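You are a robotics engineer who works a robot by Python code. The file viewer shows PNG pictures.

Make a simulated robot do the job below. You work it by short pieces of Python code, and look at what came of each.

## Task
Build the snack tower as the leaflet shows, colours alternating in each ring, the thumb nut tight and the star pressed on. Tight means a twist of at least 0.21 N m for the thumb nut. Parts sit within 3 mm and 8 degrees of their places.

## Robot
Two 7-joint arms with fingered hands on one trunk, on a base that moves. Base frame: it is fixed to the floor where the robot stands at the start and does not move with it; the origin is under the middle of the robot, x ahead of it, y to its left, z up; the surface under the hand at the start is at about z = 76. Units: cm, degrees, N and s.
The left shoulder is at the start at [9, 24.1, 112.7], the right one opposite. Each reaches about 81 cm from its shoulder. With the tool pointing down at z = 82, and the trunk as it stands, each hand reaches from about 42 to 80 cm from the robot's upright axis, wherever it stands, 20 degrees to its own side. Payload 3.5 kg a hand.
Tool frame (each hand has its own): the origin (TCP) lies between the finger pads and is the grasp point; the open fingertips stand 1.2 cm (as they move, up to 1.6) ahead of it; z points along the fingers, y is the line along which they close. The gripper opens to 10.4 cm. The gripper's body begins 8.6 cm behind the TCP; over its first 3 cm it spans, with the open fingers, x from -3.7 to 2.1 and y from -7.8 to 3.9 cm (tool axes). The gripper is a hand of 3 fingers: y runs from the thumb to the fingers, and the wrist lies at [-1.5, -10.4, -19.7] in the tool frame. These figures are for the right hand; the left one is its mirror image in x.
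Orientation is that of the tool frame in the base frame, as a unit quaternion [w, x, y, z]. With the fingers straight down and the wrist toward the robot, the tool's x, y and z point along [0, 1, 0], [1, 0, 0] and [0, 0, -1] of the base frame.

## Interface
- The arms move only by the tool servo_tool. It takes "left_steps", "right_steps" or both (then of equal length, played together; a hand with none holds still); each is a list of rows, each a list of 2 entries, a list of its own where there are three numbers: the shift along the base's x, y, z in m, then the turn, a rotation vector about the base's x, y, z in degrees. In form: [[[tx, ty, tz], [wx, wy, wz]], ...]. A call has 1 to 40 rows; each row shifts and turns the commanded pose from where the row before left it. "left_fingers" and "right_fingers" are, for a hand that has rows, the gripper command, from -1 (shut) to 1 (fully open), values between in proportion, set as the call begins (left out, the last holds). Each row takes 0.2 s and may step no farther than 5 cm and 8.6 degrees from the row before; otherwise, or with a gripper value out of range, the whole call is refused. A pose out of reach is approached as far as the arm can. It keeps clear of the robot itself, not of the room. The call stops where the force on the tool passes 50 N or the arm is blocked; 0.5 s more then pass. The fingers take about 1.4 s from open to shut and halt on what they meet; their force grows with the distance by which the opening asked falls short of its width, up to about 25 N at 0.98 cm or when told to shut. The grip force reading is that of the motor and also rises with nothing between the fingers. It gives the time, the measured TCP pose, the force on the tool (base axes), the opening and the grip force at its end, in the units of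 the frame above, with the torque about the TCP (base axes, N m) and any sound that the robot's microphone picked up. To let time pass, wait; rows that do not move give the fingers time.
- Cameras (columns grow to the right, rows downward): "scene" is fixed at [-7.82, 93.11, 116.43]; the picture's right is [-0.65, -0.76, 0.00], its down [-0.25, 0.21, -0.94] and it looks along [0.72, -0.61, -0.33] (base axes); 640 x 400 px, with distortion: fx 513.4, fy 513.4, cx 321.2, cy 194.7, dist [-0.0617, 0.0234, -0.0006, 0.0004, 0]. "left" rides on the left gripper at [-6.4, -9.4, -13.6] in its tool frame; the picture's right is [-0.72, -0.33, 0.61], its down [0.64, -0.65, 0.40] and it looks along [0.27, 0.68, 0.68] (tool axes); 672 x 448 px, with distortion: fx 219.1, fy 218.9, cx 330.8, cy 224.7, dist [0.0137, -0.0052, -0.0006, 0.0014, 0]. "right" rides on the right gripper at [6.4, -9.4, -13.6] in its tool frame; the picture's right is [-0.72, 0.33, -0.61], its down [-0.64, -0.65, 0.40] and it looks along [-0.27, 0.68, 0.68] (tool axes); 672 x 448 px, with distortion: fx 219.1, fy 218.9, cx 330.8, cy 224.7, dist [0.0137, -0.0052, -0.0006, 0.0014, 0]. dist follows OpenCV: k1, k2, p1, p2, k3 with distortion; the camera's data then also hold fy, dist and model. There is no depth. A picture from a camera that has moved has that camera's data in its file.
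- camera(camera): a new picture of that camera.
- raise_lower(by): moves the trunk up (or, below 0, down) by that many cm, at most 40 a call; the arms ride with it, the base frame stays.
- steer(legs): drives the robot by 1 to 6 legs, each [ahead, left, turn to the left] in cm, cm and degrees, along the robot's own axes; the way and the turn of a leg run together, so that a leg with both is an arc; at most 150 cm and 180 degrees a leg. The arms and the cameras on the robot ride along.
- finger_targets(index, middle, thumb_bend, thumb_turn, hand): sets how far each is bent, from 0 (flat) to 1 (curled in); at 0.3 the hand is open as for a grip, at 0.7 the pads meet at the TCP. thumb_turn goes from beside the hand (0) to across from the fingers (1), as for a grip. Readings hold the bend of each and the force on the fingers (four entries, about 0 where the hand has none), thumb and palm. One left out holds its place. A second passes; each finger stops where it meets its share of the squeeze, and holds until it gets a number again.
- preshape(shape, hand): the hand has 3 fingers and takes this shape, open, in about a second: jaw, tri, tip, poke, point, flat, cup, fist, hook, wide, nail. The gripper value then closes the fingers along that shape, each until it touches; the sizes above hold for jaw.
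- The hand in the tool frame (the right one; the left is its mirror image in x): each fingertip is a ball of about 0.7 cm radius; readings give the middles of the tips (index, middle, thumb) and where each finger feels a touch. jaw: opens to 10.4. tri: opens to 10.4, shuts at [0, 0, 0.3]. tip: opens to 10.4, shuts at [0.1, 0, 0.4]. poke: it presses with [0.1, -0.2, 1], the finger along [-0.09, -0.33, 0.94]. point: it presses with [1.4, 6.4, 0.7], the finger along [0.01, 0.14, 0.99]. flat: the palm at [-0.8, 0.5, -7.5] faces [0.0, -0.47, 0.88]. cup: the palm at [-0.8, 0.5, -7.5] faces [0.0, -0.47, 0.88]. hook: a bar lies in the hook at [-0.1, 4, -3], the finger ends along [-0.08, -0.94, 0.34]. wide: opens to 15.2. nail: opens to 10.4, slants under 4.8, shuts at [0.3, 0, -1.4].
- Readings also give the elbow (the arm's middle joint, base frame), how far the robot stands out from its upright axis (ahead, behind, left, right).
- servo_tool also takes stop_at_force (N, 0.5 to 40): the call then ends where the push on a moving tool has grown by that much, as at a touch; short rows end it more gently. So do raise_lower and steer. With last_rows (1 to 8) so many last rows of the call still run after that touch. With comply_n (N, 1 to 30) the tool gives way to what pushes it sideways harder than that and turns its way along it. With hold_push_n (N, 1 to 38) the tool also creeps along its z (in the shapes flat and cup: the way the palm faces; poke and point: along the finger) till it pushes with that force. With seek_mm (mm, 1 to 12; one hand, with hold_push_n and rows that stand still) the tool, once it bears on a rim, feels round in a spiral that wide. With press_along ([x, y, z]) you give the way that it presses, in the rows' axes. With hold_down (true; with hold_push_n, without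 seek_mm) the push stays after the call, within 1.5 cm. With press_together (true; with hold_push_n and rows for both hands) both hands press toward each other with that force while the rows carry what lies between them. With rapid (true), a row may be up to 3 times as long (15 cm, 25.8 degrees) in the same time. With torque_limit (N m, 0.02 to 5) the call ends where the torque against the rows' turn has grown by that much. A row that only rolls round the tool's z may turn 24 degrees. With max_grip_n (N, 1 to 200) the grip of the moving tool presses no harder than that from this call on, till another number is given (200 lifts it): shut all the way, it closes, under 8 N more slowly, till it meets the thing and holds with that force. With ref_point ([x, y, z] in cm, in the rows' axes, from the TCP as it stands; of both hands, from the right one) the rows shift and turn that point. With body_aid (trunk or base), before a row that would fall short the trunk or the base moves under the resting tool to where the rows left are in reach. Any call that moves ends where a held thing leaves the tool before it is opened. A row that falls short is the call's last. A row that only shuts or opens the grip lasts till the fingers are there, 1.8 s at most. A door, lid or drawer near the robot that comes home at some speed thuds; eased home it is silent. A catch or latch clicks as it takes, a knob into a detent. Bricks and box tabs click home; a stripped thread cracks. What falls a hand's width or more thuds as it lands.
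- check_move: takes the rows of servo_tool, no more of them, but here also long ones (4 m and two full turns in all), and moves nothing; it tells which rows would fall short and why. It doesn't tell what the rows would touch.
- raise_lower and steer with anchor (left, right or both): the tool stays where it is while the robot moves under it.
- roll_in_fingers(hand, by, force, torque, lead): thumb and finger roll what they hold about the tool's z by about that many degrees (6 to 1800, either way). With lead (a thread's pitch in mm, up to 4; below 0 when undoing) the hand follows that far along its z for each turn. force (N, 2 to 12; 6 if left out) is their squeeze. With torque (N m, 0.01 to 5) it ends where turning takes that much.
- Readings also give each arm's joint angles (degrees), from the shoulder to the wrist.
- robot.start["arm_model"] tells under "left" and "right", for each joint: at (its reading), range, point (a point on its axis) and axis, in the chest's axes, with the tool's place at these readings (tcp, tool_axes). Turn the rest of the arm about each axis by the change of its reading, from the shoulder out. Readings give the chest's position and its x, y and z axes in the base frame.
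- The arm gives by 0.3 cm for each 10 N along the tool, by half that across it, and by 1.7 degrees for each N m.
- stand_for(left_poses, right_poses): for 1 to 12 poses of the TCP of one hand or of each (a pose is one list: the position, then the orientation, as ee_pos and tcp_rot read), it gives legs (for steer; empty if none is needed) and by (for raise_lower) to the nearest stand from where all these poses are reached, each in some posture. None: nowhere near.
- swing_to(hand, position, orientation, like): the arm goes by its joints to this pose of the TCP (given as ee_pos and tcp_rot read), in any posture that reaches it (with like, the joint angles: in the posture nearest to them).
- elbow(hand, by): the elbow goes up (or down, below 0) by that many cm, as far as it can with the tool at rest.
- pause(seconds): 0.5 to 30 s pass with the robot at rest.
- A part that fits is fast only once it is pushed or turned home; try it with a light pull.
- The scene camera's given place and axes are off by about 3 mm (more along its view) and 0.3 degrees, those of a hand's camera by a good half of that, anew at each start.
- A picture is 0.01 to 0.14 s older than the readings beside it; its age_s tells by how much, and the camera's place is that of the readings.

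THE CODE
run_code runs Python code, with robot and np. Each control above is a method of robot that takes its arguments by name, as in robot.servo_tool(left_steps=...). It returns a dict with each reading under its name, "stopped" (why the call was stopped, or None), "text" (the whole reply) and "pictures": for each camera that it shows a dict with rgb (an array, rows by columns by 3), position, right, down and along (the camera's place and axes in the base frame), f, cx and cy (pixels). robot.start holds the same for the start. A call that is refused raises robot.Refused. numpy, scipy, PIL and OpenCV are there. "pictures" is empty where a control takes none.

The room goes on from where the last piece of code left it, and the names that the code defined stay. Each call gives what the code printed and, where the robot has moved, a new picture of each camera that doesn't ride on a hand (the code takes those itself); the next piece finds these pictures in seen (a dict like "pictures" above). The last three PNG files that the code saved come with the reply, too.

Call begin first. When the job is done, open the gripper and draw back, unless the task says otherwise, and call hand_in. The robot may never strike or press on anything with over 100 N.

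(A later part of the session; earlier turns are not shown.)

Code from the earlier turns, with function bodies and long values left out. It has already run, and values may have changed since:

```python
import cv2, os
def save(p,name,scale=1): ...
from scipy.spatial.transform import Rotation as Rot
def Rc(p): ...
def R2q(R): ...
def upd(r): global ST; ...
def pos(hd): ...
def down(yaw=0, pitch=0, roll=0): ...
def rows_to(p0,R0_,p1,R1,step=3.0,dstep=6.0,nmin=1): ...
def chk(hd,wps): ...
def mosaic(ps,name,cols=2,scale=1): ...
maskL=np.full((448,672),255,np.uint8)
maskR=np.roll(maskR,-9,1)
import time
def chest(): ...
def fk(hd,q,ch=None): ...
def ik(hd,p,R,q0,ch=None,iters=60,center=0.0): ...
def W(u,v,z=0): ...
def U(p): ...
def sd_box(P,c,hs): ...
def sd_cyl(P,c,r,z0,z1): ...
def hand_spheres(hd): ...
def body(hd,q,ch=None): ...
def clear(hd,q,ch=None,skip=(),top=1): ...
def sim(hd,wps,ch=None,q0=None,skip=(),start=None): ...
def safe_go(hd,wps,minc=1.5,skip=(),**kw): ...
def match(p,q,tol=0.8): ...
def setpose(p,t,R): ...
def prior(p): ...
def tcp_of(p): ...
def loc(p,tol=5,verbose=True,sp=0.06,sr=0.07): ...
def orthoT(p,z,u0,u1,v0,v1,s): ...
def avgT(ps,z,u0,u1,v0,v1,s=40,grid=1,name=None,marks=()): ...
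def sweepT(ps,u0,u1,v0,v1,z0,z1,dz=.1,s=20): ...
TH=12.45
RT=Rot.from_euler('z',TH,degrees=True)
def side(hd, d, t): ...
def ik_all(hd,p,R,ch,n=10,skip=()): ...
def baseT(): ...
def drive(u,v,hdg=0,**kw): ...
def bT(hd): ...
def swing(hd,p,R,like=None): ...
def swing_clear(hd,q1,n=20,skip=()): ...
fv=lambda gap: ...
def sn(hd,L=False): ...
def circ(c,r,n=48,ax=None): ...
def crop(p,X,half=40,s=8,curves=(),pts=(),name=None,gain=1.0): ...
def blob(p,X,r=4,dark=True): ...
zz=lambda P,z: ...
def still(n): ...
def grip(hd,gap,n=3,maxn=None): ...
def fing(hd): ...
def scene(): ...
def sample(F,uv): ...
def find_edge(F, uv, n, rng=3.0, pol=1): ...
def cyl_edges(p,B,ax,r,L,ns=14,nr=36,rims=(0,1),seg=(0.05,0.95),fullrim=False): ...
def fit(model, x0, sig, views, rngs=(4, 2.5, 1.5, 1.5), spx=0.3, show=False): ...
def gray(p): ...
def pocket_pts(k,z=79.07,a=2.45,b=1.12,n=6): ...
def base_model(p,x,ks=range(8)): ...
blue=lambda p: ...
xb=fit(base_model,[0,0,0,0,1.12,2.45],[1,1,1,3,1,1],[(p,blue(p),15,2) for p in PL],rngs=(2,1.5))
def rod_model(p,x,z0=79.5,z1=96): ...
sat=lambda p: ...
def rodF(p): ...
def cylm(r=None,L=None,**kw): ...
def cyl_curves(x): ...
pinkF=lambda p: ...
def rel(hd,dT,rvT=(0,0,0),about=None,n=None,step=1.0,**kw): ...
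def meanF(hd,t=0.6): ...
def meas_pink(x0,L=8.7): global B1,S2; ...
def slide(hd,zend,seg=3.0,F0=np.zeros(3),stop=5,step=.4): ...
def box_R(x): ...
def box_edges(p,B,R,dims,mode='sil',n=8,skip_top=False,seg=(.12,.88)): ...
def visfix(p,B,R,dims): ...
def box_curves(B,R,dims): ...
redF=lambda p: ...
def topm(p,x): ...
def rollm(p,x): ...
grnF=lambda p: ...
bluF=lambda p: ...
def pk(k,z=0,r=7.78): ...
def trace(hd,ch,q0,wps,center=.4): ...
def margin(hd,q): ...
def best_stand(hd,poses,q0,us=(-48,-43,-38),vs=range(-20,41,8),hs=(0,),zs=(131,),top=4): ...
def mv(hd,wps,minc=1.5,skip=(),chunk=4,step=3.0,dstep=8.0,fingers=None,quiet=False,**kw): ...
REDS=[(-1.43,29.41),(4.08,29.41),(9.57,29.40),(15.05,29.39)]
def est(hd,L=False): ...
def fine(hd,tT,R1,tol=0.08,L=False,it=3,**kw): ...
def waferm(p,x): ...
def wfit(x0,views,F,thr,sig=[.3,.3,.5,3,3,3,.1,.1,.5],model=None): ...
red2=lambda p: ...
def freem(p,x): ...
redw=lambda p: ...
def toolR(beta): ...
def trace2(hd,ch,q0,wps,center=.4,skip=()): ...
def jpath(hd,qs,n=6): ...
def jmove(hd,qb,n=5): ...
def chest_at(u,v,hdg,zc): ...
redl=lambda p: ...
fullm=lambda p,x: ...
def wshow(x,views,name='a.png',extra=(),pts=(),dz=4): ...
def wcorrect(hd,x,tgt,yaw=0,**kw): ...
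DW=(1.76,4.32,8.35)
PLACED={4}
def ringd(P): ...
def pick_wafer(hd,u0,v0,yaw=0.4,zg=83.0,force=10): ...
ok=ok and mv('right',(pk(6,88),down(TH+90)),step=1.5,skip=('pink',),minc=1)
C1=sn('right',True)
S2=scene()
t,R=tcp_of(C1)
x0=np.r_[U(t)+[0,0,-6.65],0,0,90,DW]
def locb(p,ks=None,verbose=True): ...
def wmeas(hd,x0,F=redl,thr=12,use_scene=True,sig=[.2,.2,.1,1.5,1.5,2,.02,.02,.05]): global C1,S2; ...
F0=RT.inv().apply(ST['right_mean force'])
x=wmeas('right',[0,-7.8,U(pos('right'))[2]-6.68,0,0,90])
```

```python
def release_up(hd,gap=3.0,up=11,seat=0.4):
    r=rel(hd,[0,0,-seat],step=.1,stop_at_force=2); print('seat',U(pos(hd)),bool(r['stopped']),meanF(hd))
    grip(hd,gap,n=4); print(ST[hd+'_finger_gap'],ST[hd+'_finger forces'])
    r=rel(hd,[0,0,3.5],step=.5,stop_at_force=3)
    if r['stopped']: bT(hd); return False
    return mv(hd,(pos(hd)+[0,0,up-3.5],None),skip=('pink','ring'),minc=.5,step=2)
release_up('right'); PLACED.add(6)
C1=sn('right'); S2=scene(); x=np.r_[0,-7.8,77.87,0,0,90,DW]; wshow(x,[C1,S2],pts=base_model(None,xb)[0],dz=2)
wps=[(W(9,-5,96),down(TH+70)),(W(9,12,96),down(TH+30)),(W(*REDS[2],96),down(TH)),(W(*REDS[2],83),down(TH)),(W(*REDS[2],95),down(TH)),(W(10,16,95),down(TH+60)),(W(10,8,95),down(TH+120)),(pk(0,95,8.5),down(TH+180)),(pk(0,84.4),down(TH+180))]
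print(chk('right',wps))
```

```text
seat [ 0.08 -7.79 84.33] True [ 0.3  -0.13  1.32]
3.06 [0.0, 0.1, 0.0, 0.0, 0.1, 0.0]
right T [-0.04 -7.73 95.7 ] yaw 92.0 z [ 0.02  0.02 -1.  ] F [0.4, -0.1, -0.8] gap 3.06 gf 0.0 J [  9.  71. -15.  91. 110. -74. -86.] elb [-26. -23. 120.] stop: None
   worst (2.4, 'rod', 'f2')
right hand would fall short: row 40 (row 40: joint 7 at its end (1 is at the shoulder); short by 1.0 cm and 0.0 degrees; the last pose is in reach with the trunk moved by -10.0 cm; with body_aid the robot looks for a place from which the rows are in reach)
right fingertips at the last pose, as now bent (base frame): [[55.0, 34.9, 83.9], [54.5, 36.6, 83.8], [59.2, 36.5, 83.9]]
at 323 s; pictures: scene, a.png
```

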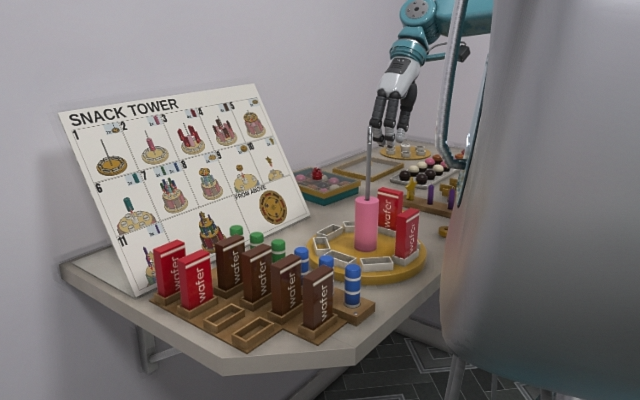

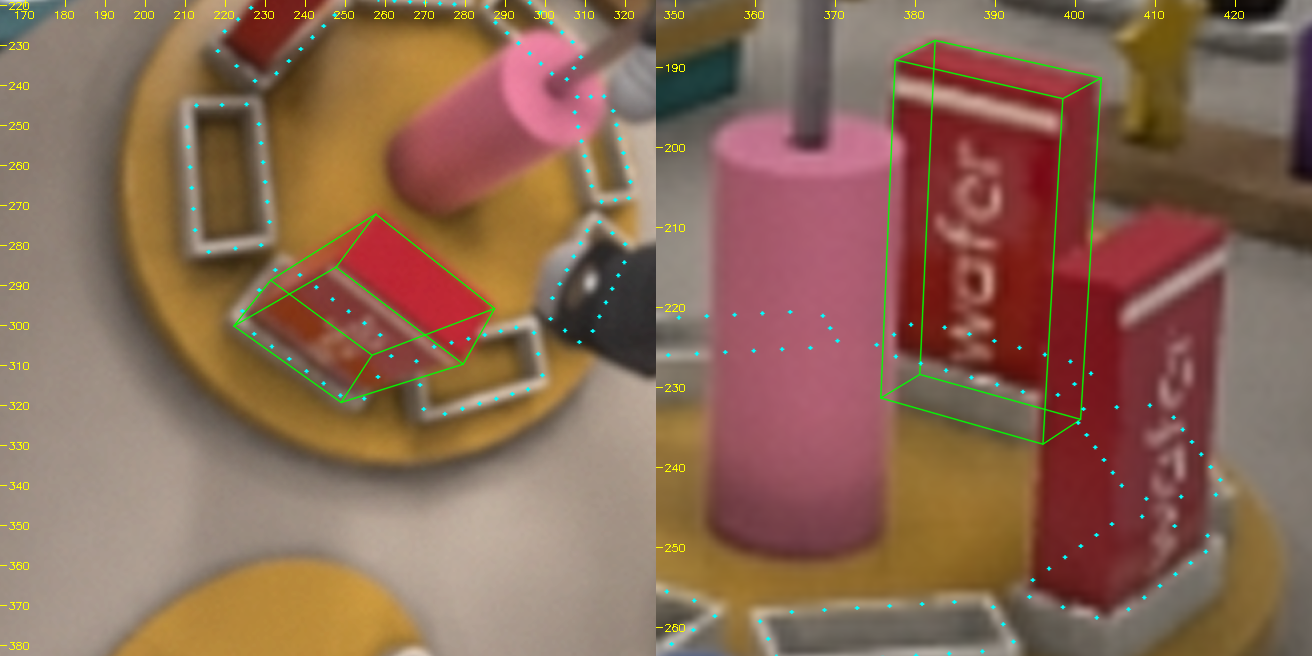

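```python
def path_margin(hd,ch,q0,wps,center=.5,skip=('wafers','pink','ring','rolls')):
    q=np.array(q0,float); mm=99; cl=(99,)
    p,R=wps[0]; q,e=ik(hd,p,R,q,ch,center=center); 
    if e>.1: return -e,q,cl
    for p1,R1 in wps[1:]:
        w=(R1*R.inv()).as_rotvec(); n=len(rows_to(p,R,p1,R1,8,25))
        for i in range(1,n+1):
            q,e=ik(hd,p+(p1-p)*i/n,Rot.from_rotvec(w*i/n)*R,q,ch,center=center,iters=30)
            if e>.1: return -e,q,cl
            mm=min(mm,margin(hd,q))
        p,R=p1,R1; cl=min(cl,clear(hd,q,ch,skip))
    return mm,q,cl
def search(hd,q0,wps,us,vs,hs,zs,top=5):
    out=[]
    for u in us:
        for v in vs:
            for hh in hs:
                for zc in zs:
                    m,q,cl=path_margin(hd,chest_at(u,v,hh,zc),q0,wps); out.append((round(m,1),(u,v,hh,zc),q.round(0),cl))
    out.sort(key=lambda o:-o[0])
    for o in out[:top]: print('  ',o)
w0=[(W(*REDS[2],83),down(TH)),(W(*REDS[2],94),down(TH)),(W(10,16,94),down(TH+60)),(W(10,8,94),down(TH+120)),(pk(0,94,8.5),down(TH+180)),(pk(0,84.4),down(TH+180))]
t0=time.time(); search('right',[40,10,-65,90,5,-85,70],w0,(-42,-37),(14,20,26,32),(10,20,30),(124,131)); print(time.time()-t0)
```

```text
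(14.9, (-37, 14, 20, 131), array([  54.,   39.,  -75.,   68.,   93.,  -94., -135.]), (2.3, 'rod', 'f2'))
   (14.0, (-42, 14, 30, 131), array([  49.,   48.,  -68.,   64.,   94.,  -94., -140.]), (2.3, 'rod', 'f2'))
   (14.0, (-37, 20, 20, 131), array([  52.,   47.,  -74.,   71.,   93.,  -94., -140.]), (2.3, 'rod', 'f2'))
   (13.8, (-37, 26, 30, 131), array([  31.,   67.,  -59.,   80.,   96.,  -89., -145.]), (2.3, 'rod', 'f2'))
   (13.5, (-37, 20, 30, 131), array([  38.,   61.,  -64.,   82.,   95.,  -89., -137.]), (2.3, 'rod', 'f2'))
6.259757995605469
at 323 s; pictures: none, as the robot has not moved
```

```python
ok=mv('right',[(W(0,-8.5,106),None),(W(2,0,108),down(TH+20))],minc=1)
if ok:
    drive(-37.5,18,22); bT('right'); bT('left')
    print(chk('right',[(W(*REDS[2],100),down(TH))]+w0)); print(sim('right',[(W(*REDS[2],100),down(TH))]+w0,skip=('wafers','pink')))
```

```text
right T [  1.94  -0.13 107.71] yaw 19.9 z [ 0.  0. -1.] F [0.5, 0.2, -0.3] gap 3.06 gf 0.1 J [-19. 147. -17. 133. 163.  15. -29.] elb [-19. -11. 152.] stop: None
   worst (3.5, 'rod', 'f1')
base [-37.85  17.98  22.15] None [45.3, 24.0, 61.1, 48.2]
right T [ 11.32   1.02 107.95] yaw 32.5 z [ 0. -0. -1.] F [-0.7, -0.4, 0.3] gap 3.06 gf 0.0 J [-19. 147. -17. 133. 163.  15. -29.] elb [ -7. -14. 152.] stop: None
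left T [-25.9   82.21 111.04] yaw 21.9 z [-0. -0. -1.] F [-0.4, 0.4, 0.3] gap 10.39 gf 0.1 J [ -3. 138. -48. 109.  38.  18.  84.] elb [-47.  64. 151.] stop: None
right hand would fall short: row 1, 2, 3, 4, 5, 6, 7, 8, 9, 10, 11, 12, 13, 14, 15, 16, 17, 18, 19, 20, 24, 25, 26, 27, 28, 29, 30, 31, 32, 33, 34, 35 (row 1: joint 2, 5 at its end (1 is at the shoulder); short by 4.5 cm and 5.0 degrees; another posture of the arm reaches the last pose; with body_aid the robot looks for a place from which the rows are in reach)
right fingertips at the last pose, as now bent (base frame): [[55.0, 34.9, 84.0], [54.6, 36.7, 83.9], [59.2, 36.5, 84.0]]
((-0.0, 'rod', 'f2'), np.float64(20.88), array([ -64.,  145.,    6.,  100.,  155.,  -39., -161.]))
at 331 s; pictures: scene
```

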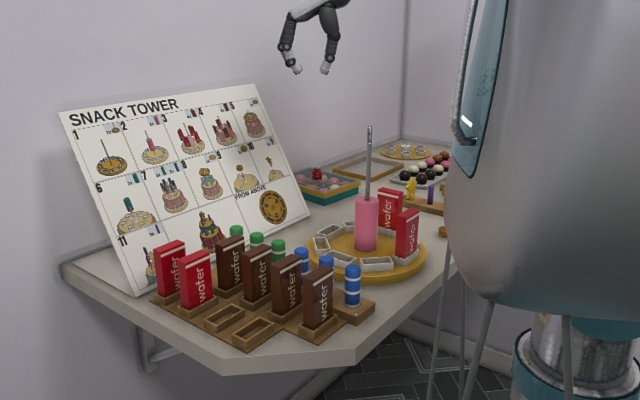

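```python
tp=(W(10,8,112),down(TH+20))
for o in ik_all('right',tp[0],tp[1],chest(),10): print(o)
qb,e=ik('right',tp[0],tp[1],[80,50,-70,120,50,-85,65]); print(qb,e)
jpath('right',[np.array(ST['right_joint angles']),qb],8)
```

```text
(6, array([  51.,   66.,  -38.,  138., -126.,   92., -120.]), (17.3, 'rod', 'th1'), array([ -4., -23., 123.]))
(6, array([  72.,   73.,  -63.,  138., -123.,   83., -114.]), (17.3, 'rod', 'th1'), array([ -4., -24., 127.]))
(6, array([ -25.,  124.,   21.,  138., -121.,   50.,  -92.]), (17.3, 'rod', 'th1'), array([ -6., -21., 145.]))
(6, array([-28., 121.,  25., 138.,  60., -53.,  85.]), (17.3, 'rod', 'th1'), array([ -5., -22., 143.]))
(6, array([ 44.,  62., -30., 138.,  52., -96.,  56.]), (17.3, 'rod', 'th1'), array([ -4., -22., 120.]))
[ 75.38  73.03 -66.85 138.32  56.99 -82.34  66.3 ] 0.003101386212909335
[ -7. 138. -23. 134. 150.   3. -17.] [  9.   1. 110.] (13.4, 'rod', 'th1') body 21.7
[  5. 128. -30. 134. 136. -10.  -5.] [  5.   1. 110.] (12.9, 'rod', 'th1') body 21.3
[ 16. 119. -36. 135. 123. -22.   7.] [  3.   1. 110.] (12.0, 'rod', 'f1') body 20.6
[ 28. 110. -42. 136. 110. -34.  19.] [  1.   2. 109.] (10.4, 'rod', 'f1') body 19.9
[ 40. 101. -48. 136.  97. -46.  31.] [  1.   3. 108.] (9.5, 'rod', 'f1') body 19.0
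[ 52.  91. -54. 137.  83. -58.  42.] [  2.   4. 108.] (10.2, 'rod', 'th1') body 18.2
[ 64.  82. -61. 138.  70. -70.  54.] [  6.   6. 109.] (12.4, 'rod', 'th1') body 17.9
[ 75.  73. -67. 138.  57. -82.  66.] [ 10.   8. 112.] (17.3, 'rod', 'th1') body 18.1
at 331 s; pictures: none, as the robot has not moved
```

```python
ok=jmove('right',qb,3)
print(chk('right',[(W(*REDS[2],100),down(TH))]+w0)); print(sim('right',[(W(*REDS[2],100),down(TH))]+w0,skip=('wafers','pink')))
```

```text
right T [  3.41   0.99 110.24] yaw 33.5 z [-0.29  0.27 -0.92] F [0.3, -0.3, 0.3] gap 3.06 gf 0.1 J [ 14. 122. -34. 135. 125. -19.   6.] elb [-15. -27. 145.] stop: None
right T [  1.23   2.82 107.36] yaw 35.9 z [-0.4   0.15 -0.9 ] F [0.3, 0.5, 0.2] gap 3.06 gf 0.1 J [ 43.  97. -50. 136.  92. -50.  34.] elb [-13. -31. 133.] stop: None
right T [ 10.02   7.68 112.1 ] yaw 20.1 z [-0.  0. -1.] F [0.6, -1.6, 0.0] gap 3.06 gf 0.0 J [ 72.  72. -62. 138.  57. -84.  65.] elb [ -4. -24. 127.] stop: None
every row is in reach
right fingertips at the last pose, as now bent (base frame): [[55.0, 35.0, 84.1], [54.5, 36.7, 84.0], [59.2, 36.6, 84.1]]
((2.3, 'rod', 'f2'), np.float64(0.01), array([  68.,   48., -102.,   71.,  110.,  -82., -140.]))
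at 336 s; pictures: scene
```

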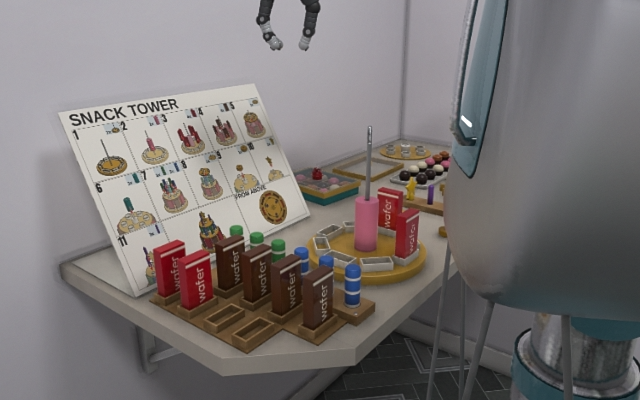

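```python
def pick_wafer(hd,u0,v0,yaw=0.4,zg=83.0,force=10,gap=None,lift=11.3):
    Rg=down(TH+yaw); off=Rot.from_euler('z',yaw,degrees=True).apply([.05,0,0])
    if not mv(hd,[(W(u0,v0,96),Rg),(W(u0,v0,88),Rg)],fingers=fv(3.2)): return False
    tg=np.array([u0,v0,0])+off
    t,R,p=fine(hd,tg+[0,0,86.6],Rg,tol=.13); print('hover',t)
    r=rel(hd,tg+[0,0,zg]-t,step=.5,stop_at_force=3)
    if r['stopped'] or max(ST[hd+'_finger forces'])>0.6: bT(hd); fing(hd); return False
    t,R,p=fine(hd,tg+[0,0,zg],Rg,tol=.13,stop_at_force=3); print('at',t)
    grip(hd,gap,n=6,maxn=force); print(ST[hd+'_finger_gap'],ST[hd+'_finger forces'],ST[hd+'_fingertips'],meanF(hd))
    if ST[hd+'_finger_gap']<1.1 or ST[hd+'_finger forces'][4]<4: return False
    r=rel(hd,[0,0,2.5],step=.3,stop_at_force=4)
    if r['stopped']: bT(hd); return False
    return mv(hd,(pos(hd)+[0,0,lift-2.5],None),skip=('wafers',),step=1.5,chunk=8)
def fs(hd): print('  fingers',ST[hd+'_finger_gap'],ST[hd+'_finger forces'],ST[hd+'_fingertips'],ST[hd+'_bend'])
ok=pick_wafer('right',*REDS[2],force=14,gap=1.2); fs('right')
```

```text
right T [ 9.39 29.29 87.83] yaw 0.3 z [-0.   -0.01 -1.  ] F [0.1, -0.2, 0.5] gap 3.31 gf 0.1 J [ 56.  17. -86.  90.  18. -88.  98.] elb [ -1.   0. 112.] stop: None
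   worst (4.2, 'wafers', 'f1')
hover [ 9.58 29.36 86.58]
at [ 9.57 29.39 82.99]
1.56 [4.1, 3.5, 0.1, 0.0, 7.5, 0.0] [[0.58, 1.27, 0.35], [-1.13, 1.34, 0.43], [0.02, -1.51, 0.27]] [0.04 0.03 0.07]
right T [ 9.45 29.39 94.49] yaw 0.5 z [-0. -0. -1.] F [0.8, -0.4, -0.8] gap 1.58 gf 8.8 J [ 62.  19. -82.  99.  23. -97.  96.] elb [  1.  -0. 115.] stop: None
   worst (5.3, 'rod', 'elbow')
  fingers 1.58 [4.4, 3.4, 0.1, 0.1, 7.8, 0.0] [[0.57, 1.32, 0.3], [-1.13, 1.34, 0.43], [-0.05, -1.66, 0.23]] [0.66, 0.66, 0.63, 1.0]
at 354 s; pictures: scene
```

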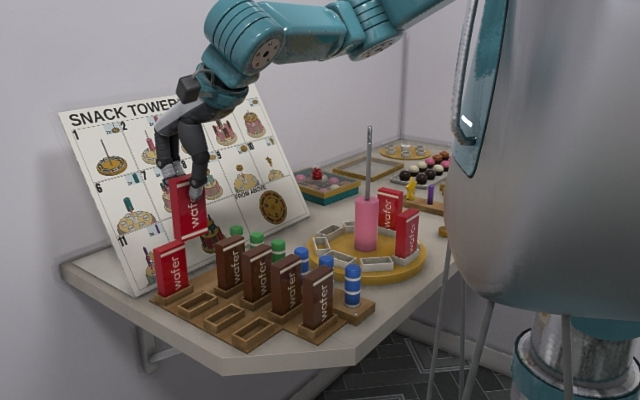

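```python
ok=mv('right',[(W(10,16,94.5),down(TH+60)),(W(10,8,94.5),down(TH+120)),(pk(0,94,8.3),down(TH+180))],step=1.5,dstep=7,chunk=9); fs('right')
ok=ok and mv('right',(pk(0,86.6),down(TH+180)),step=1.5,skip=('pink',),minc=1,chunk=8); fs('right')
if ok:
    x=wmeas('right',[7.78,0,U(pos('right'))[2]-6.6,0,0,180]); wshow(x,[C1,S2],pts=base_model(None,xb)[0],dz=2)
```

```text
right T [ 8.34  0.07 93.88] yaw -179.9 z [-0. -0. -1.] F [0.0, 1.2, -0.1] gap 1.5 gf 6.6 J [  76.   55.  -96.   84.  110.  -93. -132.] elb [  1. -17. 124.] stop: None
   worst (2.9, 'rod', 'f2')
  fingers 1.5 [2.5, 3.2, 0.0, 0.0, 5.7, 0.0] [[0.57, 1.32, 0.3], [-1.04, 1.22, 0.3], [-0.05, -1.66, 0.23]] [0.66, 0.67, 0.64, 1.0]
right T [ 7.87 -0.04 86.61] yaw 179.7 z [ 0. -0. -1.] F [1.2, 0.7, -0.8] gap 1.53 gf 8.2 J [  69.   50.  -99.   75.  109.  -85. -138.] elb [  1. -15. 121.] stop: None
   worst (2.3, 'rod', 'f2')
  fingers 1.53 [3.2, 3.5, 0.0, 0.0, 6.9, 0.0] [[0.5, 1.32, 0.43], [-1.0, 1.31, 0.27], [-0.05, -1.66, 0.23]] [0.66, 0.66, 0.64, 1.0]
loc n 11 med 0.21 corr [-0.05  0.03 -0.02 -0.01 -0.03 -0.02]
base seen at [0.   0.   0.03 0.1 ] ([21], 0.09)
wafer [  8.     0.07  79.92  -0.82  -1.24 179.08] ([20, 50], 0.15) tcp [ 7.85 -0.11 86.57] in tool [-0.18 -0.13  6.65]
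at 363 s; pictures: scene, a.png
```

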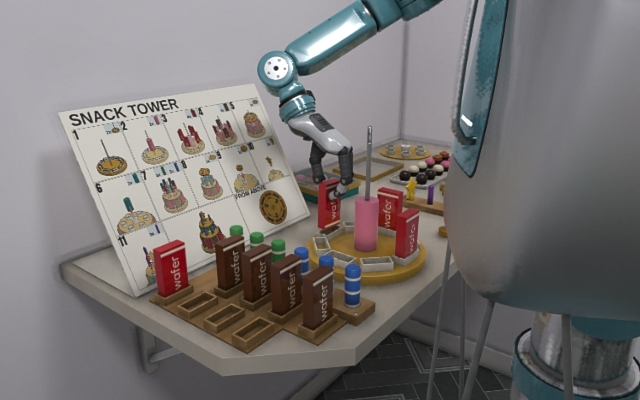

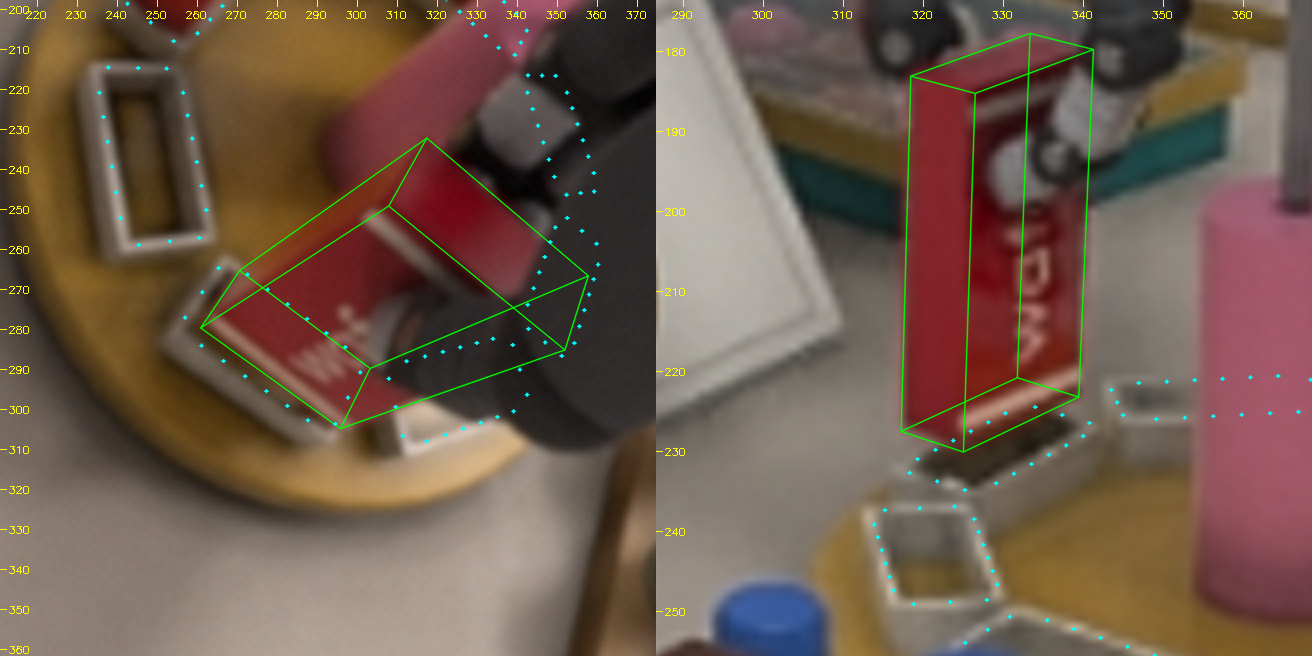

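```python
def insert_wafer(hd,x,k,yaw,F=redl,thr=12,use_scene=True):
    t0=U(tcp_of(C1)[0]); L=t0[2]-x[2]; xx_=np.r_[x[:3],x[3]*.7,x[4]*.7,yaw+(x[5]-yaw)*.7,x[6:]]
    r=wcorrect(hd,xx_,U(pk(k,79.4)),yaw=yaw,stop_at_force=3)
    r=rel(hd,[0,0,-1.5],step=.12,stop_at_force=2.5); zb=U(pos(hd))[2]-L
    print('bottom at',round(zb,2),'stopped',bool(r['stopped']),meanF(hd),ST[hd+'_ft_torque']); fs(hd)
    tg=U(pk(k,zb)); x=wmeas(hd,[*tg,0,0,yaw],F,thr,use_scene); wshow(x,[C1,S2],pts=base_model(None,xb)[0],dz=2)
    return x,zb
x,zb=insert_wafer('right',x,0,180)
```

```text
bottom at 77.75 stopped False [0.16 0.67 1.62] [0.0, -0.04, 0.02]
  fingers 1.45 [3.9, 3.2, 0.0, 0.1, 7.1, 0.0] [[0.6, 1.24, 0.29], [-1.1, 1.18, 0.47], [-0.05, -1.66, 0.23]] [0.67, 0.67, 0.64, 1.0]
loc n 11 med 0.24 corr [-0.1   0.02 -0.09  0.   -0.08 -0.02]
base seen at [ 0.01 -0.04  0.02 -0.  ] ([22], 0.08)
wafer [  7.85  -0.11  77.85  -0.49   0.63 179.7 ] ([19, 38], 0.07) tcp [ 7.6  -0.04 84.41] in tool [-0.05 -0.28  6.56]
at 368 s; pictures: scene, a.png
```

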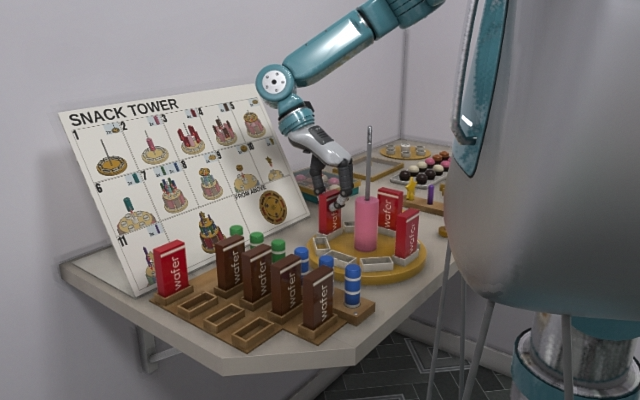

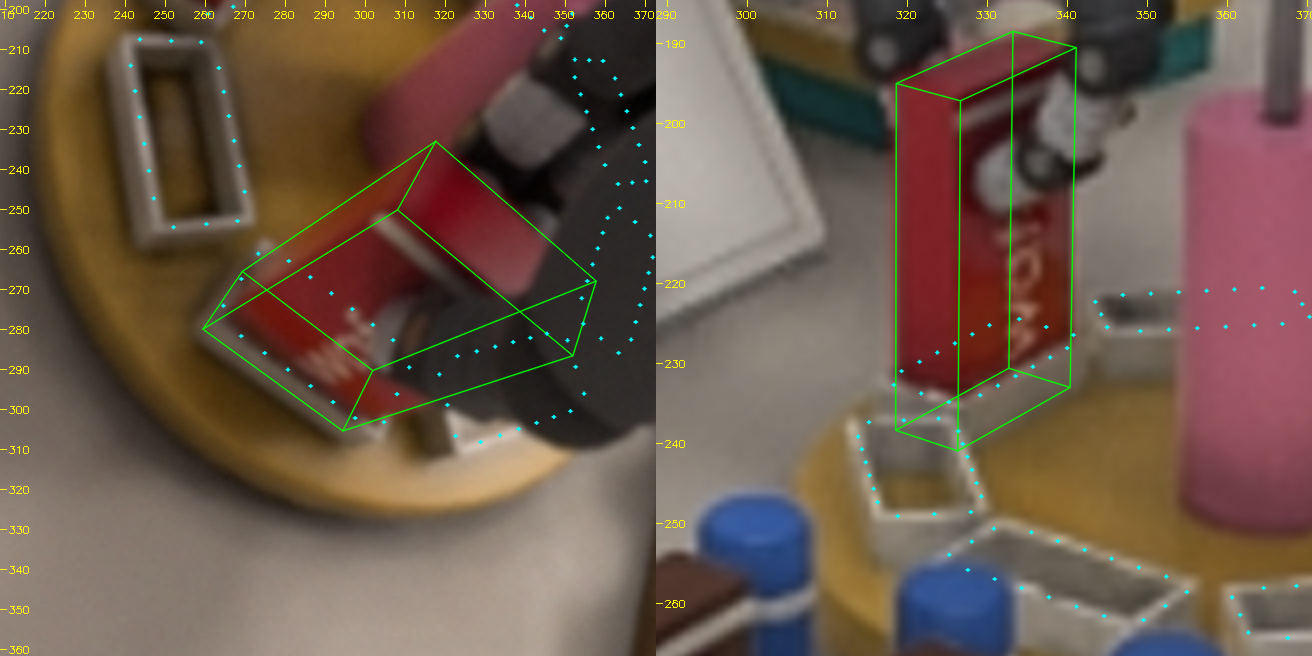

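```python
release_up('right',seat=.1); PLACED.add(0)
ok=mv('right',[(W(9,0,104),None),(W(14,-4,108),down(TH+100)),(W(18,2,110),down(TH+20))],minc=1)
BROWNS=[(-6.95,22.5),(-1.43,22.5),(4.08,22.5),(9.57,22.5)]
brF=lambda p:-gray(p)
wl2=[(W(*REDS[3],83),down(TH)),(W(*REDS[3],94),down(TH)),(W(6,15,94),down(TH-55)),(pk(2,94,8.3),down(TH-90)),(pk(2,84.4),down(TH-90))]
wl1=[(W(*BROWNS[3],83),down(TH)),(W(*BROWNS[3],94),down(TH)),(W(9,13,94),down(TH-70)),(pk(1,94,8.3),down(TH-135)),(pk(1,84.4),down(TH-135))]
wl3=[(W(*BROWNS[0],83),down(TH)),(W(*BROWNS[0],94),down(TH)),(pk(3,94,8.3),down(TH-45)),(pk(3,84.4),down(TH-45))]
for w in (wl2,wl1,wl3):
    search('left',[30,30,60,95,-10,-85,-70],w,(-50,-44,-38),(-12,-4,4,12),(-15,0),(131,),top=4); print()
```

```text
seat [ 7.53 -0.04 84.41] False [-0.86  1.01  1.82]
3.0 [0.1, 0.0, 0.0, 0.0, 0.1, 0.0]
right T [ 7.76 -0.   95.39] yaw -179.5 z [-0.01 -0.02 -1.  ] F [0.7, 0.7, -0.9] gap 3.0 gf 0.1 J [  78.   56.  -97.   87.  111.  -94. -129.] elb [  1. -17. 125.] stop: None
   worst (2.2, 'rod', 'f2')
right T [ 17.86   1.91 109.81] yaw 20.1 z [-0.  0. -1.] F [-0.6, -0.1, -0.6] gap 3.04 gf 0.1 J [ 83.  80. -80. 121.  61. -64.  50.] elb [ -6. -27. 129.] stop: None
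   worst (3.7, 'rod', 'f1')
   (45.0, (-50, -12, -15, 131), array([ 27.,  46., -33.,  74.,  89., -66., -77.]), (2.3, 'rod', 'f2'))
   (43.7, (-50, -4, -15, 131), array([ 33.,  41., -42.,  77.,  83., -61., -66.]), (2.3, 'rod', 'f2'))
   (42.8, (-50, 4, -15, 131), array([ 39.,  32., -49.,  74.,  77., -58., -57.]), (2.3, 'rod', 'f2'))
   (42.7, (-44, -4, 0, 131), array([ 41.,  29., -55.,  76.,  80., -62., -64.]), (2.3, 'rod', 'f2'))

   (27.3, (-44, 4, -15, 131), array([  55.,   15.,  -56.,   40.,   86.,  -84., -108.]), (2.3, 'rod', 'f2'))
   (25.6, (-38, -12, -15, 131), array([  39.,   46.,  -55.,   75.,   95.,  -81., -106.]), (2.3, 'rod', 'f2'))
   (25.4, (-44, -4, -15, 131), array([  51.,   27.,  -56.,   50.,   90.,  -86., -110.]), (2.3, 'rod', 'f2'))
   (25.4, (-38, -4, 0, 131), array([  54.,   12.,  -65.,   48.,   88.,  -86., -109.]), (2.3, 'rod', 'f2'))

   (26.9, (-50, -12, 0, 131), array([ 30.,  42., -53.,  96.,  49., -45.,  -5.]), (2.3, 'rod', 'f2'))
   (24.2, (-50, 12, 0, 131), array([ 41.,   8., -70.,  79.,  25., -52.,  22.]), (2.3, 'rod', 'f2'))
   (22.4, (-50, -4, 0, 131), array([ 34.,  32., -59.,  94.,  38., -49.,   7.]), (2.3, 'rod', 'f2'))
   (22.4, (-50, 4, 0, 131), array([ 38.,  21., -65.,  89.,  30., -52.,  15.]), (2.3, 'rod', 'f2'))
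at 382 s; pictures: scene
```

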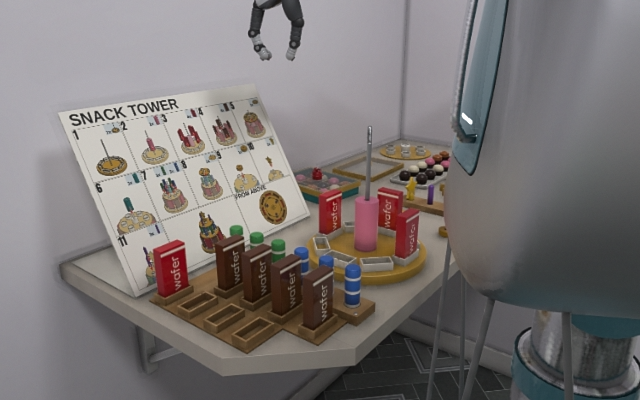

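```python
drive(-44,-2,-8); bT('left'); bT('right')
tp=(W(8,30,106),down(TH))
for o in ik_all('left',tp[0],tp[1],chest(),10): print(o)
qb,e=ik('left',tp[0],tp[1],[70,40,-65,105,40,-85,60]); print(qb,e)
jpath('left',[np.array(ST['left_joint angles']),qb],8)
```

```text
base [-43.96  -1.61  -7.65] None [51.5, 24.0, 61.0, 59.8]
left T [ -1.62  48.14 111.08] yaw -8.0 z [-0. -0. -1.] F [0.0, 1.0, 0.4] gap 10.39 gf 0.1 J [ -3. 138. -48. 109.  38.  18.  84.] elb [-29.  43. 151.] stop: None
right T [ -3.68 -43.27 109.88] yaw -9.9 z [-0.  0. -1.] F [0.2, 0.2, 0.5] gap 3.04 gf 0.0 J [ 83.  80. -80. 121.  61. -64.  50.] elb [-39. -56. 129.] stop: None
(28, array([  52.,   76.,  -52.,  116., -127.,   66., -130.]), (22.4, 'leaf', 'f1'), array([-24.,  49., 126.]))
(28, array([  96.,   79., -102.,  116.,   55.,  -57.,   57.]), (22.4, 'leaf', 'f1'), array([-24.,  49., 130.]))
(25, array([ -34.,  122.,   11.,  116., -125.,   34., -101.]), (22.4, 'leaf', 'f1'), array([-21.,  45., 142.]))
(23, array([ 22.,  44.,   0., 116.,  37., -92.,  24.]), (22.4, 'leaf', 'f1'), array([-24.,  41., 111.]))
(8, array([-32., 139.,  -3., 116.,  41., -20., 107.]), (22.4, 'leaf', 'f1'), array([-18.,  39., 147.]))
(7, array([  36.,   -3.,   32.,  116.,   -4., -108.,  -28.]), (16.5, 'wafers', 'elbow'), array([-18.,  19., 106.]))
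(6, array([  48.,  -17.,   48.,  116.,  -21., -104.,  -48.]), (14.6, 'rod', 'elbow'), array([-15.,  12., 111.]))
(2, array([ 117.,  -21.,  127.,  116.,  -56.,  -56., -103.]), (22.4, 'leaf', 'f1'), array([-11.,   9., 141.]))
[ 57.27  77.16 -58.64 116.13  53.33 -64.32  51.34] 0.0051316328456582835
[  4. 130. -49. 110.  40.   8.  80.] [ -0.  49. 110.] (31.6, 'wafers', 'f1') body 28.1
[ 12. 123. -50. 111.  42.  -3.  76.] [  1.  50. 108.] (30.3, 'wafers', 'th1') body 29.3
[ 19. 115. -52. 112.  43. -13.  72.] [  2.  49. 106.] (28.2, 'wafers', 'th1') body 30.1
[ 27. 107. -53. 112.  45. -23.  68.] [  3.  47. 105.] (25.8, 'wafers', 'th1') body 30.5
[ 35. 100. -55. 113.  47. -33.  64.] [  5.  43. 104.] (23.4, 'wafers', 'th1') body 30.6
[ 42.  92. -56. 114.  49. -44.  60.] [  6.  39. 104.] (21.7, 'wafers', 'th1') body 30.3
[ 50.  85. -57. 115.  51. -54.  55.] [  7.  35. 104.] (21.2, 'wafers', 'f1') body 29.9
[ 57.  77. -59. 116.  53. -64.  51.] [  8.  30. 106.] (22.4, 'leaf', 'f1') body 29.2
at 386 s; pictures: scene
```

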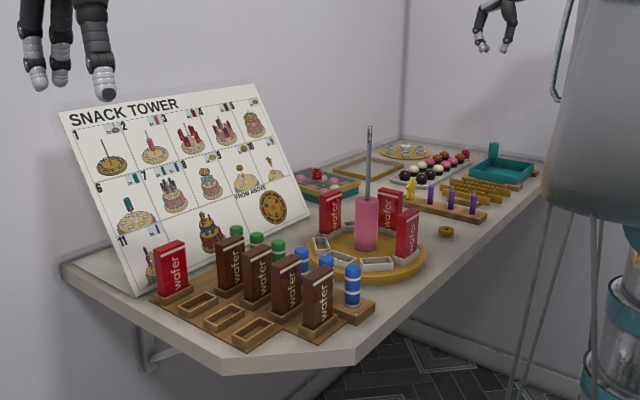

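```python
ok=jmove('left',qb,2)
E=[]
for wp in [(W(8,36,98),down(TH,-15)),(W(2,34,98),down(TH-35,-10)),(W(12,32,99),down(TH+10,-20))]:
    if mv('left',wp,fingers=fv(3.2)): E.append(sn('left',True))
for p in E: p['mask']=maskL
avgT(E,84.67,-10,18,14,34,36,name='a.png',marks=[[(u+a*.88,v+b*2.17) for a,b in ((-1,-1),(1,-1),(1,1),(-1,1))] for u,v in BROWNS+[REDS[3]]]); mosaic(E,'b.png')
print(chk('left',[(W(*REDS[3],96),down(TH))]+wl2))
```

```text
left T [  3.54  46.54 104.93] yaw 8.9 z [ 0.15 -0.01 -0.99] F [0.4, -0.4, -0.1] gap 10.39 gf 0.1 J [ 26. 107. -52. 112.  45. -23.  68.] elb [-34.  51. 138.] stop: None
left T [  7.83  29.92 106.13] yaw -0.1 z [-0.  0. -1.] F [0.7, -0.1, -0.3] gap 10.39 gf 0.1 J [ 55.  76. -56. 116.  53. -65.  51.] elb [-24.  49. 126.] stop: None
left T [ 8.14 35.94 97.96] yaw 0.3 z [-0.26 -0.01 -0.97] F [0.1, 0.4, 1.2] gap 3.75 gf 2.7 J [ 53.  71. -59.  93.  66. -63.  31.] elb [-22.  48. 124.] stop: None
   worst (14.3, 'wafers', 'f1')
loc n 354 med 0.33 corr [-0.02 -0.01  0.   -0.01 -0.05 -0.05]
left T [ 2.06 34.04 98.21] yaw -35.0 z [-0.14  0.1  -0.98] F [-0.1, 0.1, -0.4] gap 3.19 gf 0.0 J [ 45.  83. -59. 106.  83. -48.  -6.] elb [-27.  50. 127.] stop: None
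   worst (13.9, 'wafers', 'f1')
loc n 568 med 0.24 corr [-0.09  0.02  0.   -0.02 -0.07 -0.01]
left T [11.89 31.86 98.95] yaw 10.2 z [-0.33 -0.06 -0.94] F [0.3, 0.7, 0.1] gap 3.19 gf 0.1 J [ 61.  58. -60.  83.  63. -76.  40.] elb [-17.  44. 122.] stop: None
   worst (14.2, 'leaf', 'f2')
loc n 407 med 0.37 corr [ 0.01  0.01  0.04 -0.02 -0.04 -0.02]
every row is in reach
left fingertips at the last pose, as now bent (base frame): [[47.4, 39.8, 83.9], [49.1, 40.1, 83.9], [47.0, 44.5, 84.0]]
at 396 s; pictures: scene, a.png, b.png
```

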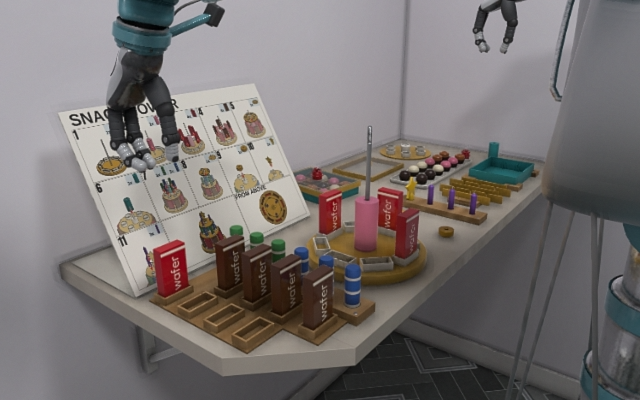

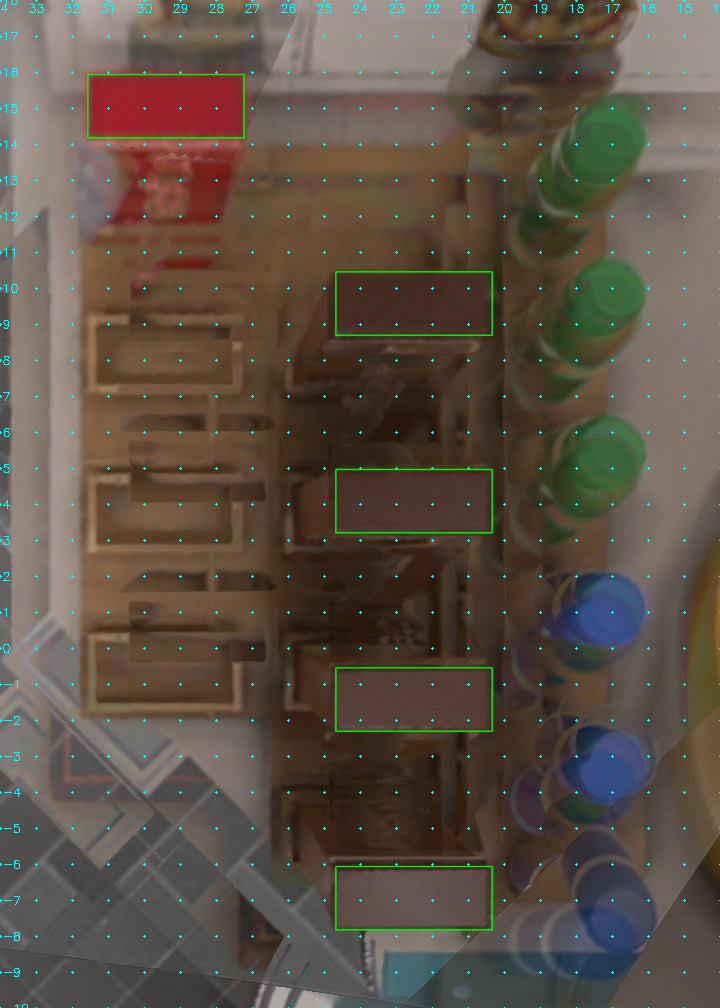

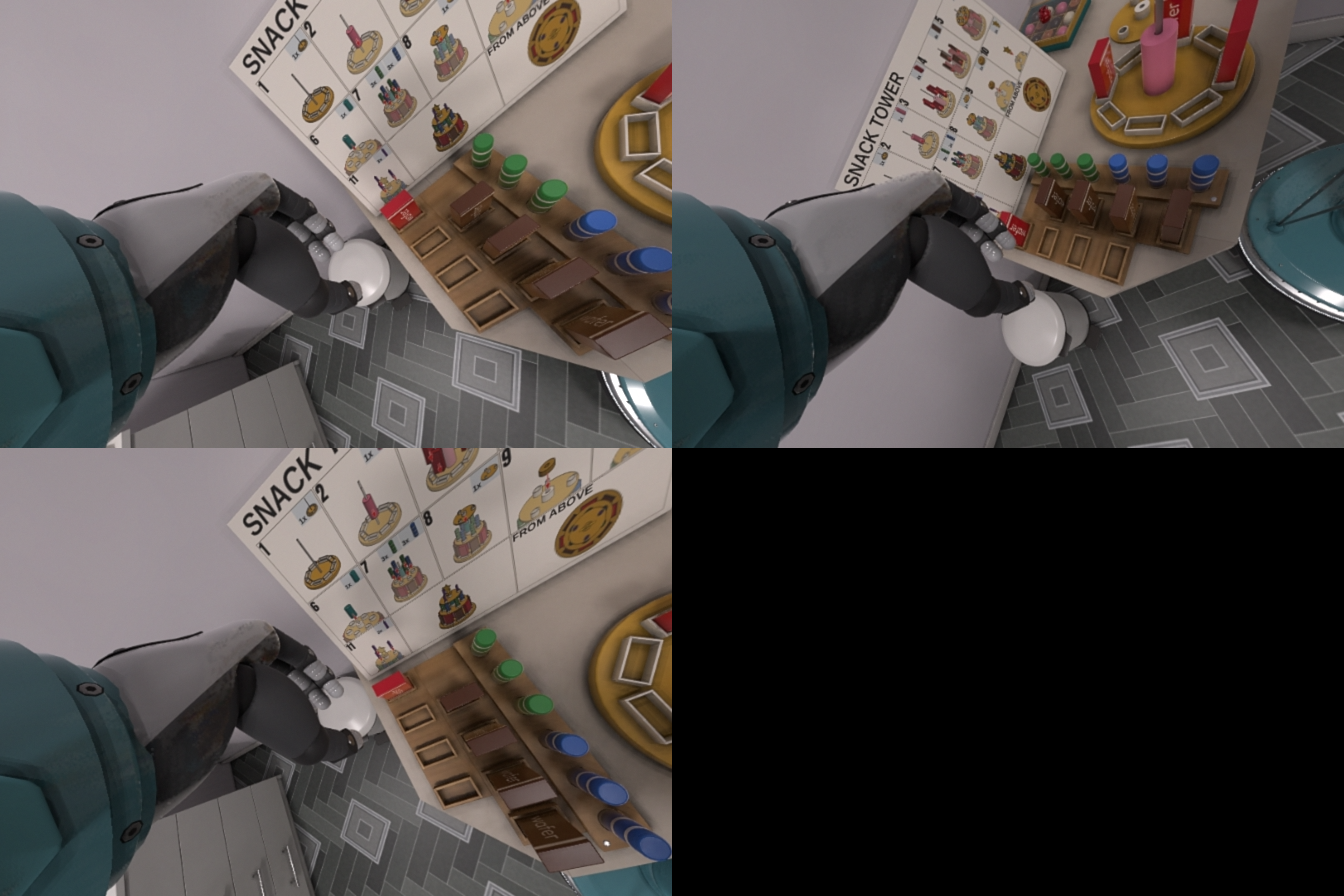

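```python
ok=pick_wafer('left',*REDS[3],force=10); fs('left')
ok=ok and mv('left',[(W(6,15,94.3),down(TH-55)),(pk(2,94,8.3),down(TH-90))],step=1.5,dstep=6,chunk=9); fs('left')
ok=ok and mv('left',(pk(2,86.6),down(TH-90)),step=1.5,skip=('pink',),minc=1,chunk=8); fs('left')
if ok:
    x=wmeas('left',[0,7.76,U(pos('left'))[2]-6.6,0,0,-90]); wshow(x,[C1,S2],pts=base_model(None,xb)[0],dz=2)
```

```text
left T [14.87 29.26 87.91] yaw 0.4 z [ 0.  0. -1.] F [-0.3, 0.7, -0.4] gap 3.19 gf 0.1 J [ 47.  55. -65.  82.  39. -44.  48.] elb [-19.  43. 117.] stop: None
   worst (4.5, 'wafers', 'f1')
hover [15.08 29.36 86.48]
at [15.11 29.35 83.05]
1.44 [6.1, 3.3, 0.0, 0.1, 9.4, 0.0] [[-0.65, 1.26, 0.34], [1.11, 1.29, 0.42], [-0.02, -1.47, 0.3]] [ 0.02  0.22 -0.33]
left T [14.91 29.33 94.44] yaw 0.4 z [ 0. -0. -1.] F [0.4, -0.7, 0.5] gap 1.43 gf 9.8 J [ 52.  60. -63.  90.  44. -52.  47.] elb [-19.  44. 120.] stop: None
   worst (7.2, 'leaf', 'f1')
  fingers 1.43 [6.1, 3.3, 0.1, 0.0, 9.4, 0.1] [[-0.65, 1.26, 0.34], [1.11, 1.29, 0.42], [-0.02, -1.47, 0.3]] [0.66, 0.65, 0.64, 1.0]
left T [ 0.01  8.19 94.05] yaw -89.6 z [ 0. -0. -1.] F [0.4, -0.6, 0.3] gap 1.43 gf 10.2 J [ 57.  50. -74. 101.  90. -52. -43.] elb [-16.  40. 119.] stop: None
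   worst (2.7, 'rod', 'f2')
  fingers 1.43 [6.0, 3.3, 0.1, 0.0, 9.4, 0.0] [[-0.65, 1.26, 0.34], [1.11, 1.29, 0.42], [-0.02, -1.47, 0.3]] [0.66, 0.65, 0.64, 1.0]
left T [-0.12  7.86 86.46] yaw -90.2 z [-0.  0. -1.] F [-0.3, -0.3, -1.2] gap 1.43 gf 10.0 J [ 52.  45. -77.  90.  90. -46. -52.] elb [-16.  38. 115.] stop: None
   worst (2.3, 'rod', 'f2')
  fingers 1.43 [6.1, 3.3, 0.0, 0.0, 9.5, 0.0] [[-0.65, 1.26, 0.34], [1.11, 1.29, 0.42], [-0.02, -1.47, 0.3]] [0.66, 0.65, 0.64, 1.0]
loc n 57 med 0.45 corr [-0.01  0.01 -0.05 -0.01 -0.03  0.  ]
base seen at [-0.01  0.02  0.01 -0.06] ([36], 0.14)
wafer [  0.07   7.78  80.06  -0.08   3.62 -89.14] ([31, 34], 0.25) tcp [-0.06  7.93 86.49] in tool [0.13 0.16 6.43]
at 417 s; pictures: scene, a.png
```

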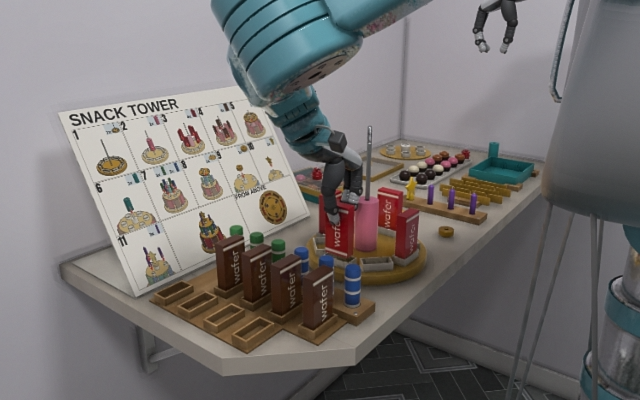

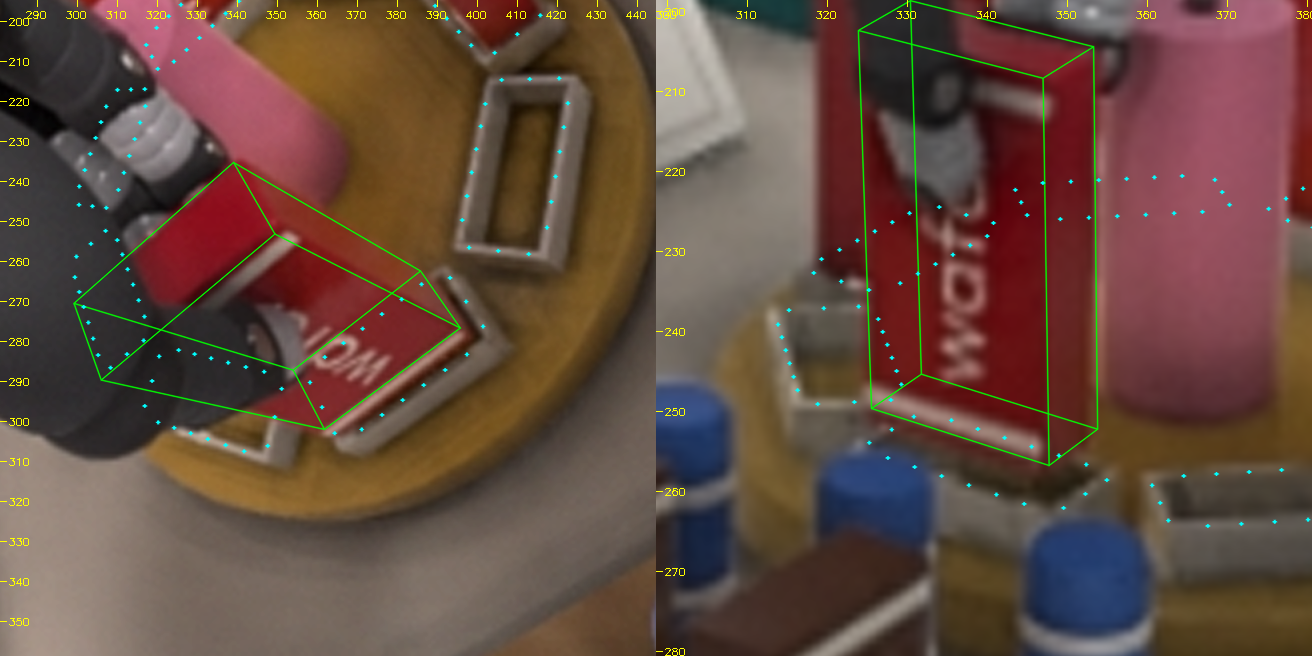

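```python
def stripem(p,x):
    B,R=W(*x[:3]),box_R(x); a,b,hh=x[6:9]; s=-1 if p['visfix'][0][0] else 1
    X=np.array([[s*a/2,y,z] for z in (.56,hh-.56) for y in np.linspace(-1.8,1.8,10)])
    return B+R.apply(X),R.apply(np.tile([0,1,0],(20,1))),R.apply(np.tile([0,0,1],(20,1)))
def silm(p,x):
    B,R=W(*x[:3]),box_R(x); X,Tn,O=box_edges(p,B,R,x[6:9],seg=(.15,.85))
    Tl=R.inv().apply(Tn); Xl=R.inv().apply(X-B)
    keep=(np.abs(Tl[:,1])<.5)|((Xl[:,2]>4)&(p['cam']=='scene'))
    return X[keep],Tn[keep],O[keep]
grn=lambda p:cv2.GaussianBlur(p['rgb'][...,1].astype(np.float32),(0,0),0.6).astype(float)
def wfit2(x0,views,F,thr,sig):
    B,R_,D=W(*x0[:3]),box_R(x0),x0[6:9]; V=[]
    for q in views:
        q=visfix(q,B,R_,D); V+=[(q,F(q),thr,1,silm),(q,grn(q),30,2,stripem)]
    return fit(None,x0,sig,V,rngs=(3.5,2,1.5,1.5))
def wmeas(hd,x0,F=redl,thr=12,use_scene=True,sig=[.2,.2,.1,1.5,1.5,2,.02,.02,.04],again=False):
    global C1,S2
    if not again: C1=locb(sn(hd,True)); S2=scene()
    vs=[C1,S2] if use_scene else [C1]
    x0=np.r_[x0[:6],DW]; x=wfit2(x0,vs,F,thr,sig); t,R=tcp_of(C1)
    print('wafer',x[:6],fit.info,'tcp',U(t),'in tool',R.inv().apply(W(*x[:3])-t)); return x
def wshow(x,views,name='a.png',extra=(),pts=(),dz=4):
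    ims=[]
    for q in views:
        sp=stripem(visfix(q,W(*x[:3]),box_R(x),x[6:9]),x)[0]
        ims.append(crop(q,W(x[0],x[1],x[2]+dz),*((82,4) if q['cam']!='scene' else (41,8)),box_curves(W(*x[:3]),box_R(x),x[6:9])+list(extra)+[sp[:10],sp[10:]],pts=pts,gain=1.3 if q['cam']!='scene' else 1))
    mosaic(ims,name)
x=wmeas('left',[0,7.95,79.85,0,0,-90],again=True,use_scene=False)
x=wmeas('left',[0,7.95,79.85,0,0,-90],again=True); wshow(x,[C1,S2],pts=base_model(None,xb)[0],dz=3)
```

```text
wafer [ -0.05   8.06  79.78   0.63  -0.39 -89.62] ([17, 10], 0.07) tcp [-0.06  7.93 86.49] in tool [ 0.01 -0.13  6.7 ]
wafer [ -0.11   8.13  79.97   1.06   0.53 -90.59] ([17, 10, 34, 12], 0.15) tcp [-0.06  7.93 86.49] in tool [-0.05 -0.2   6.52]
at 417 s; pictures: a.png
```

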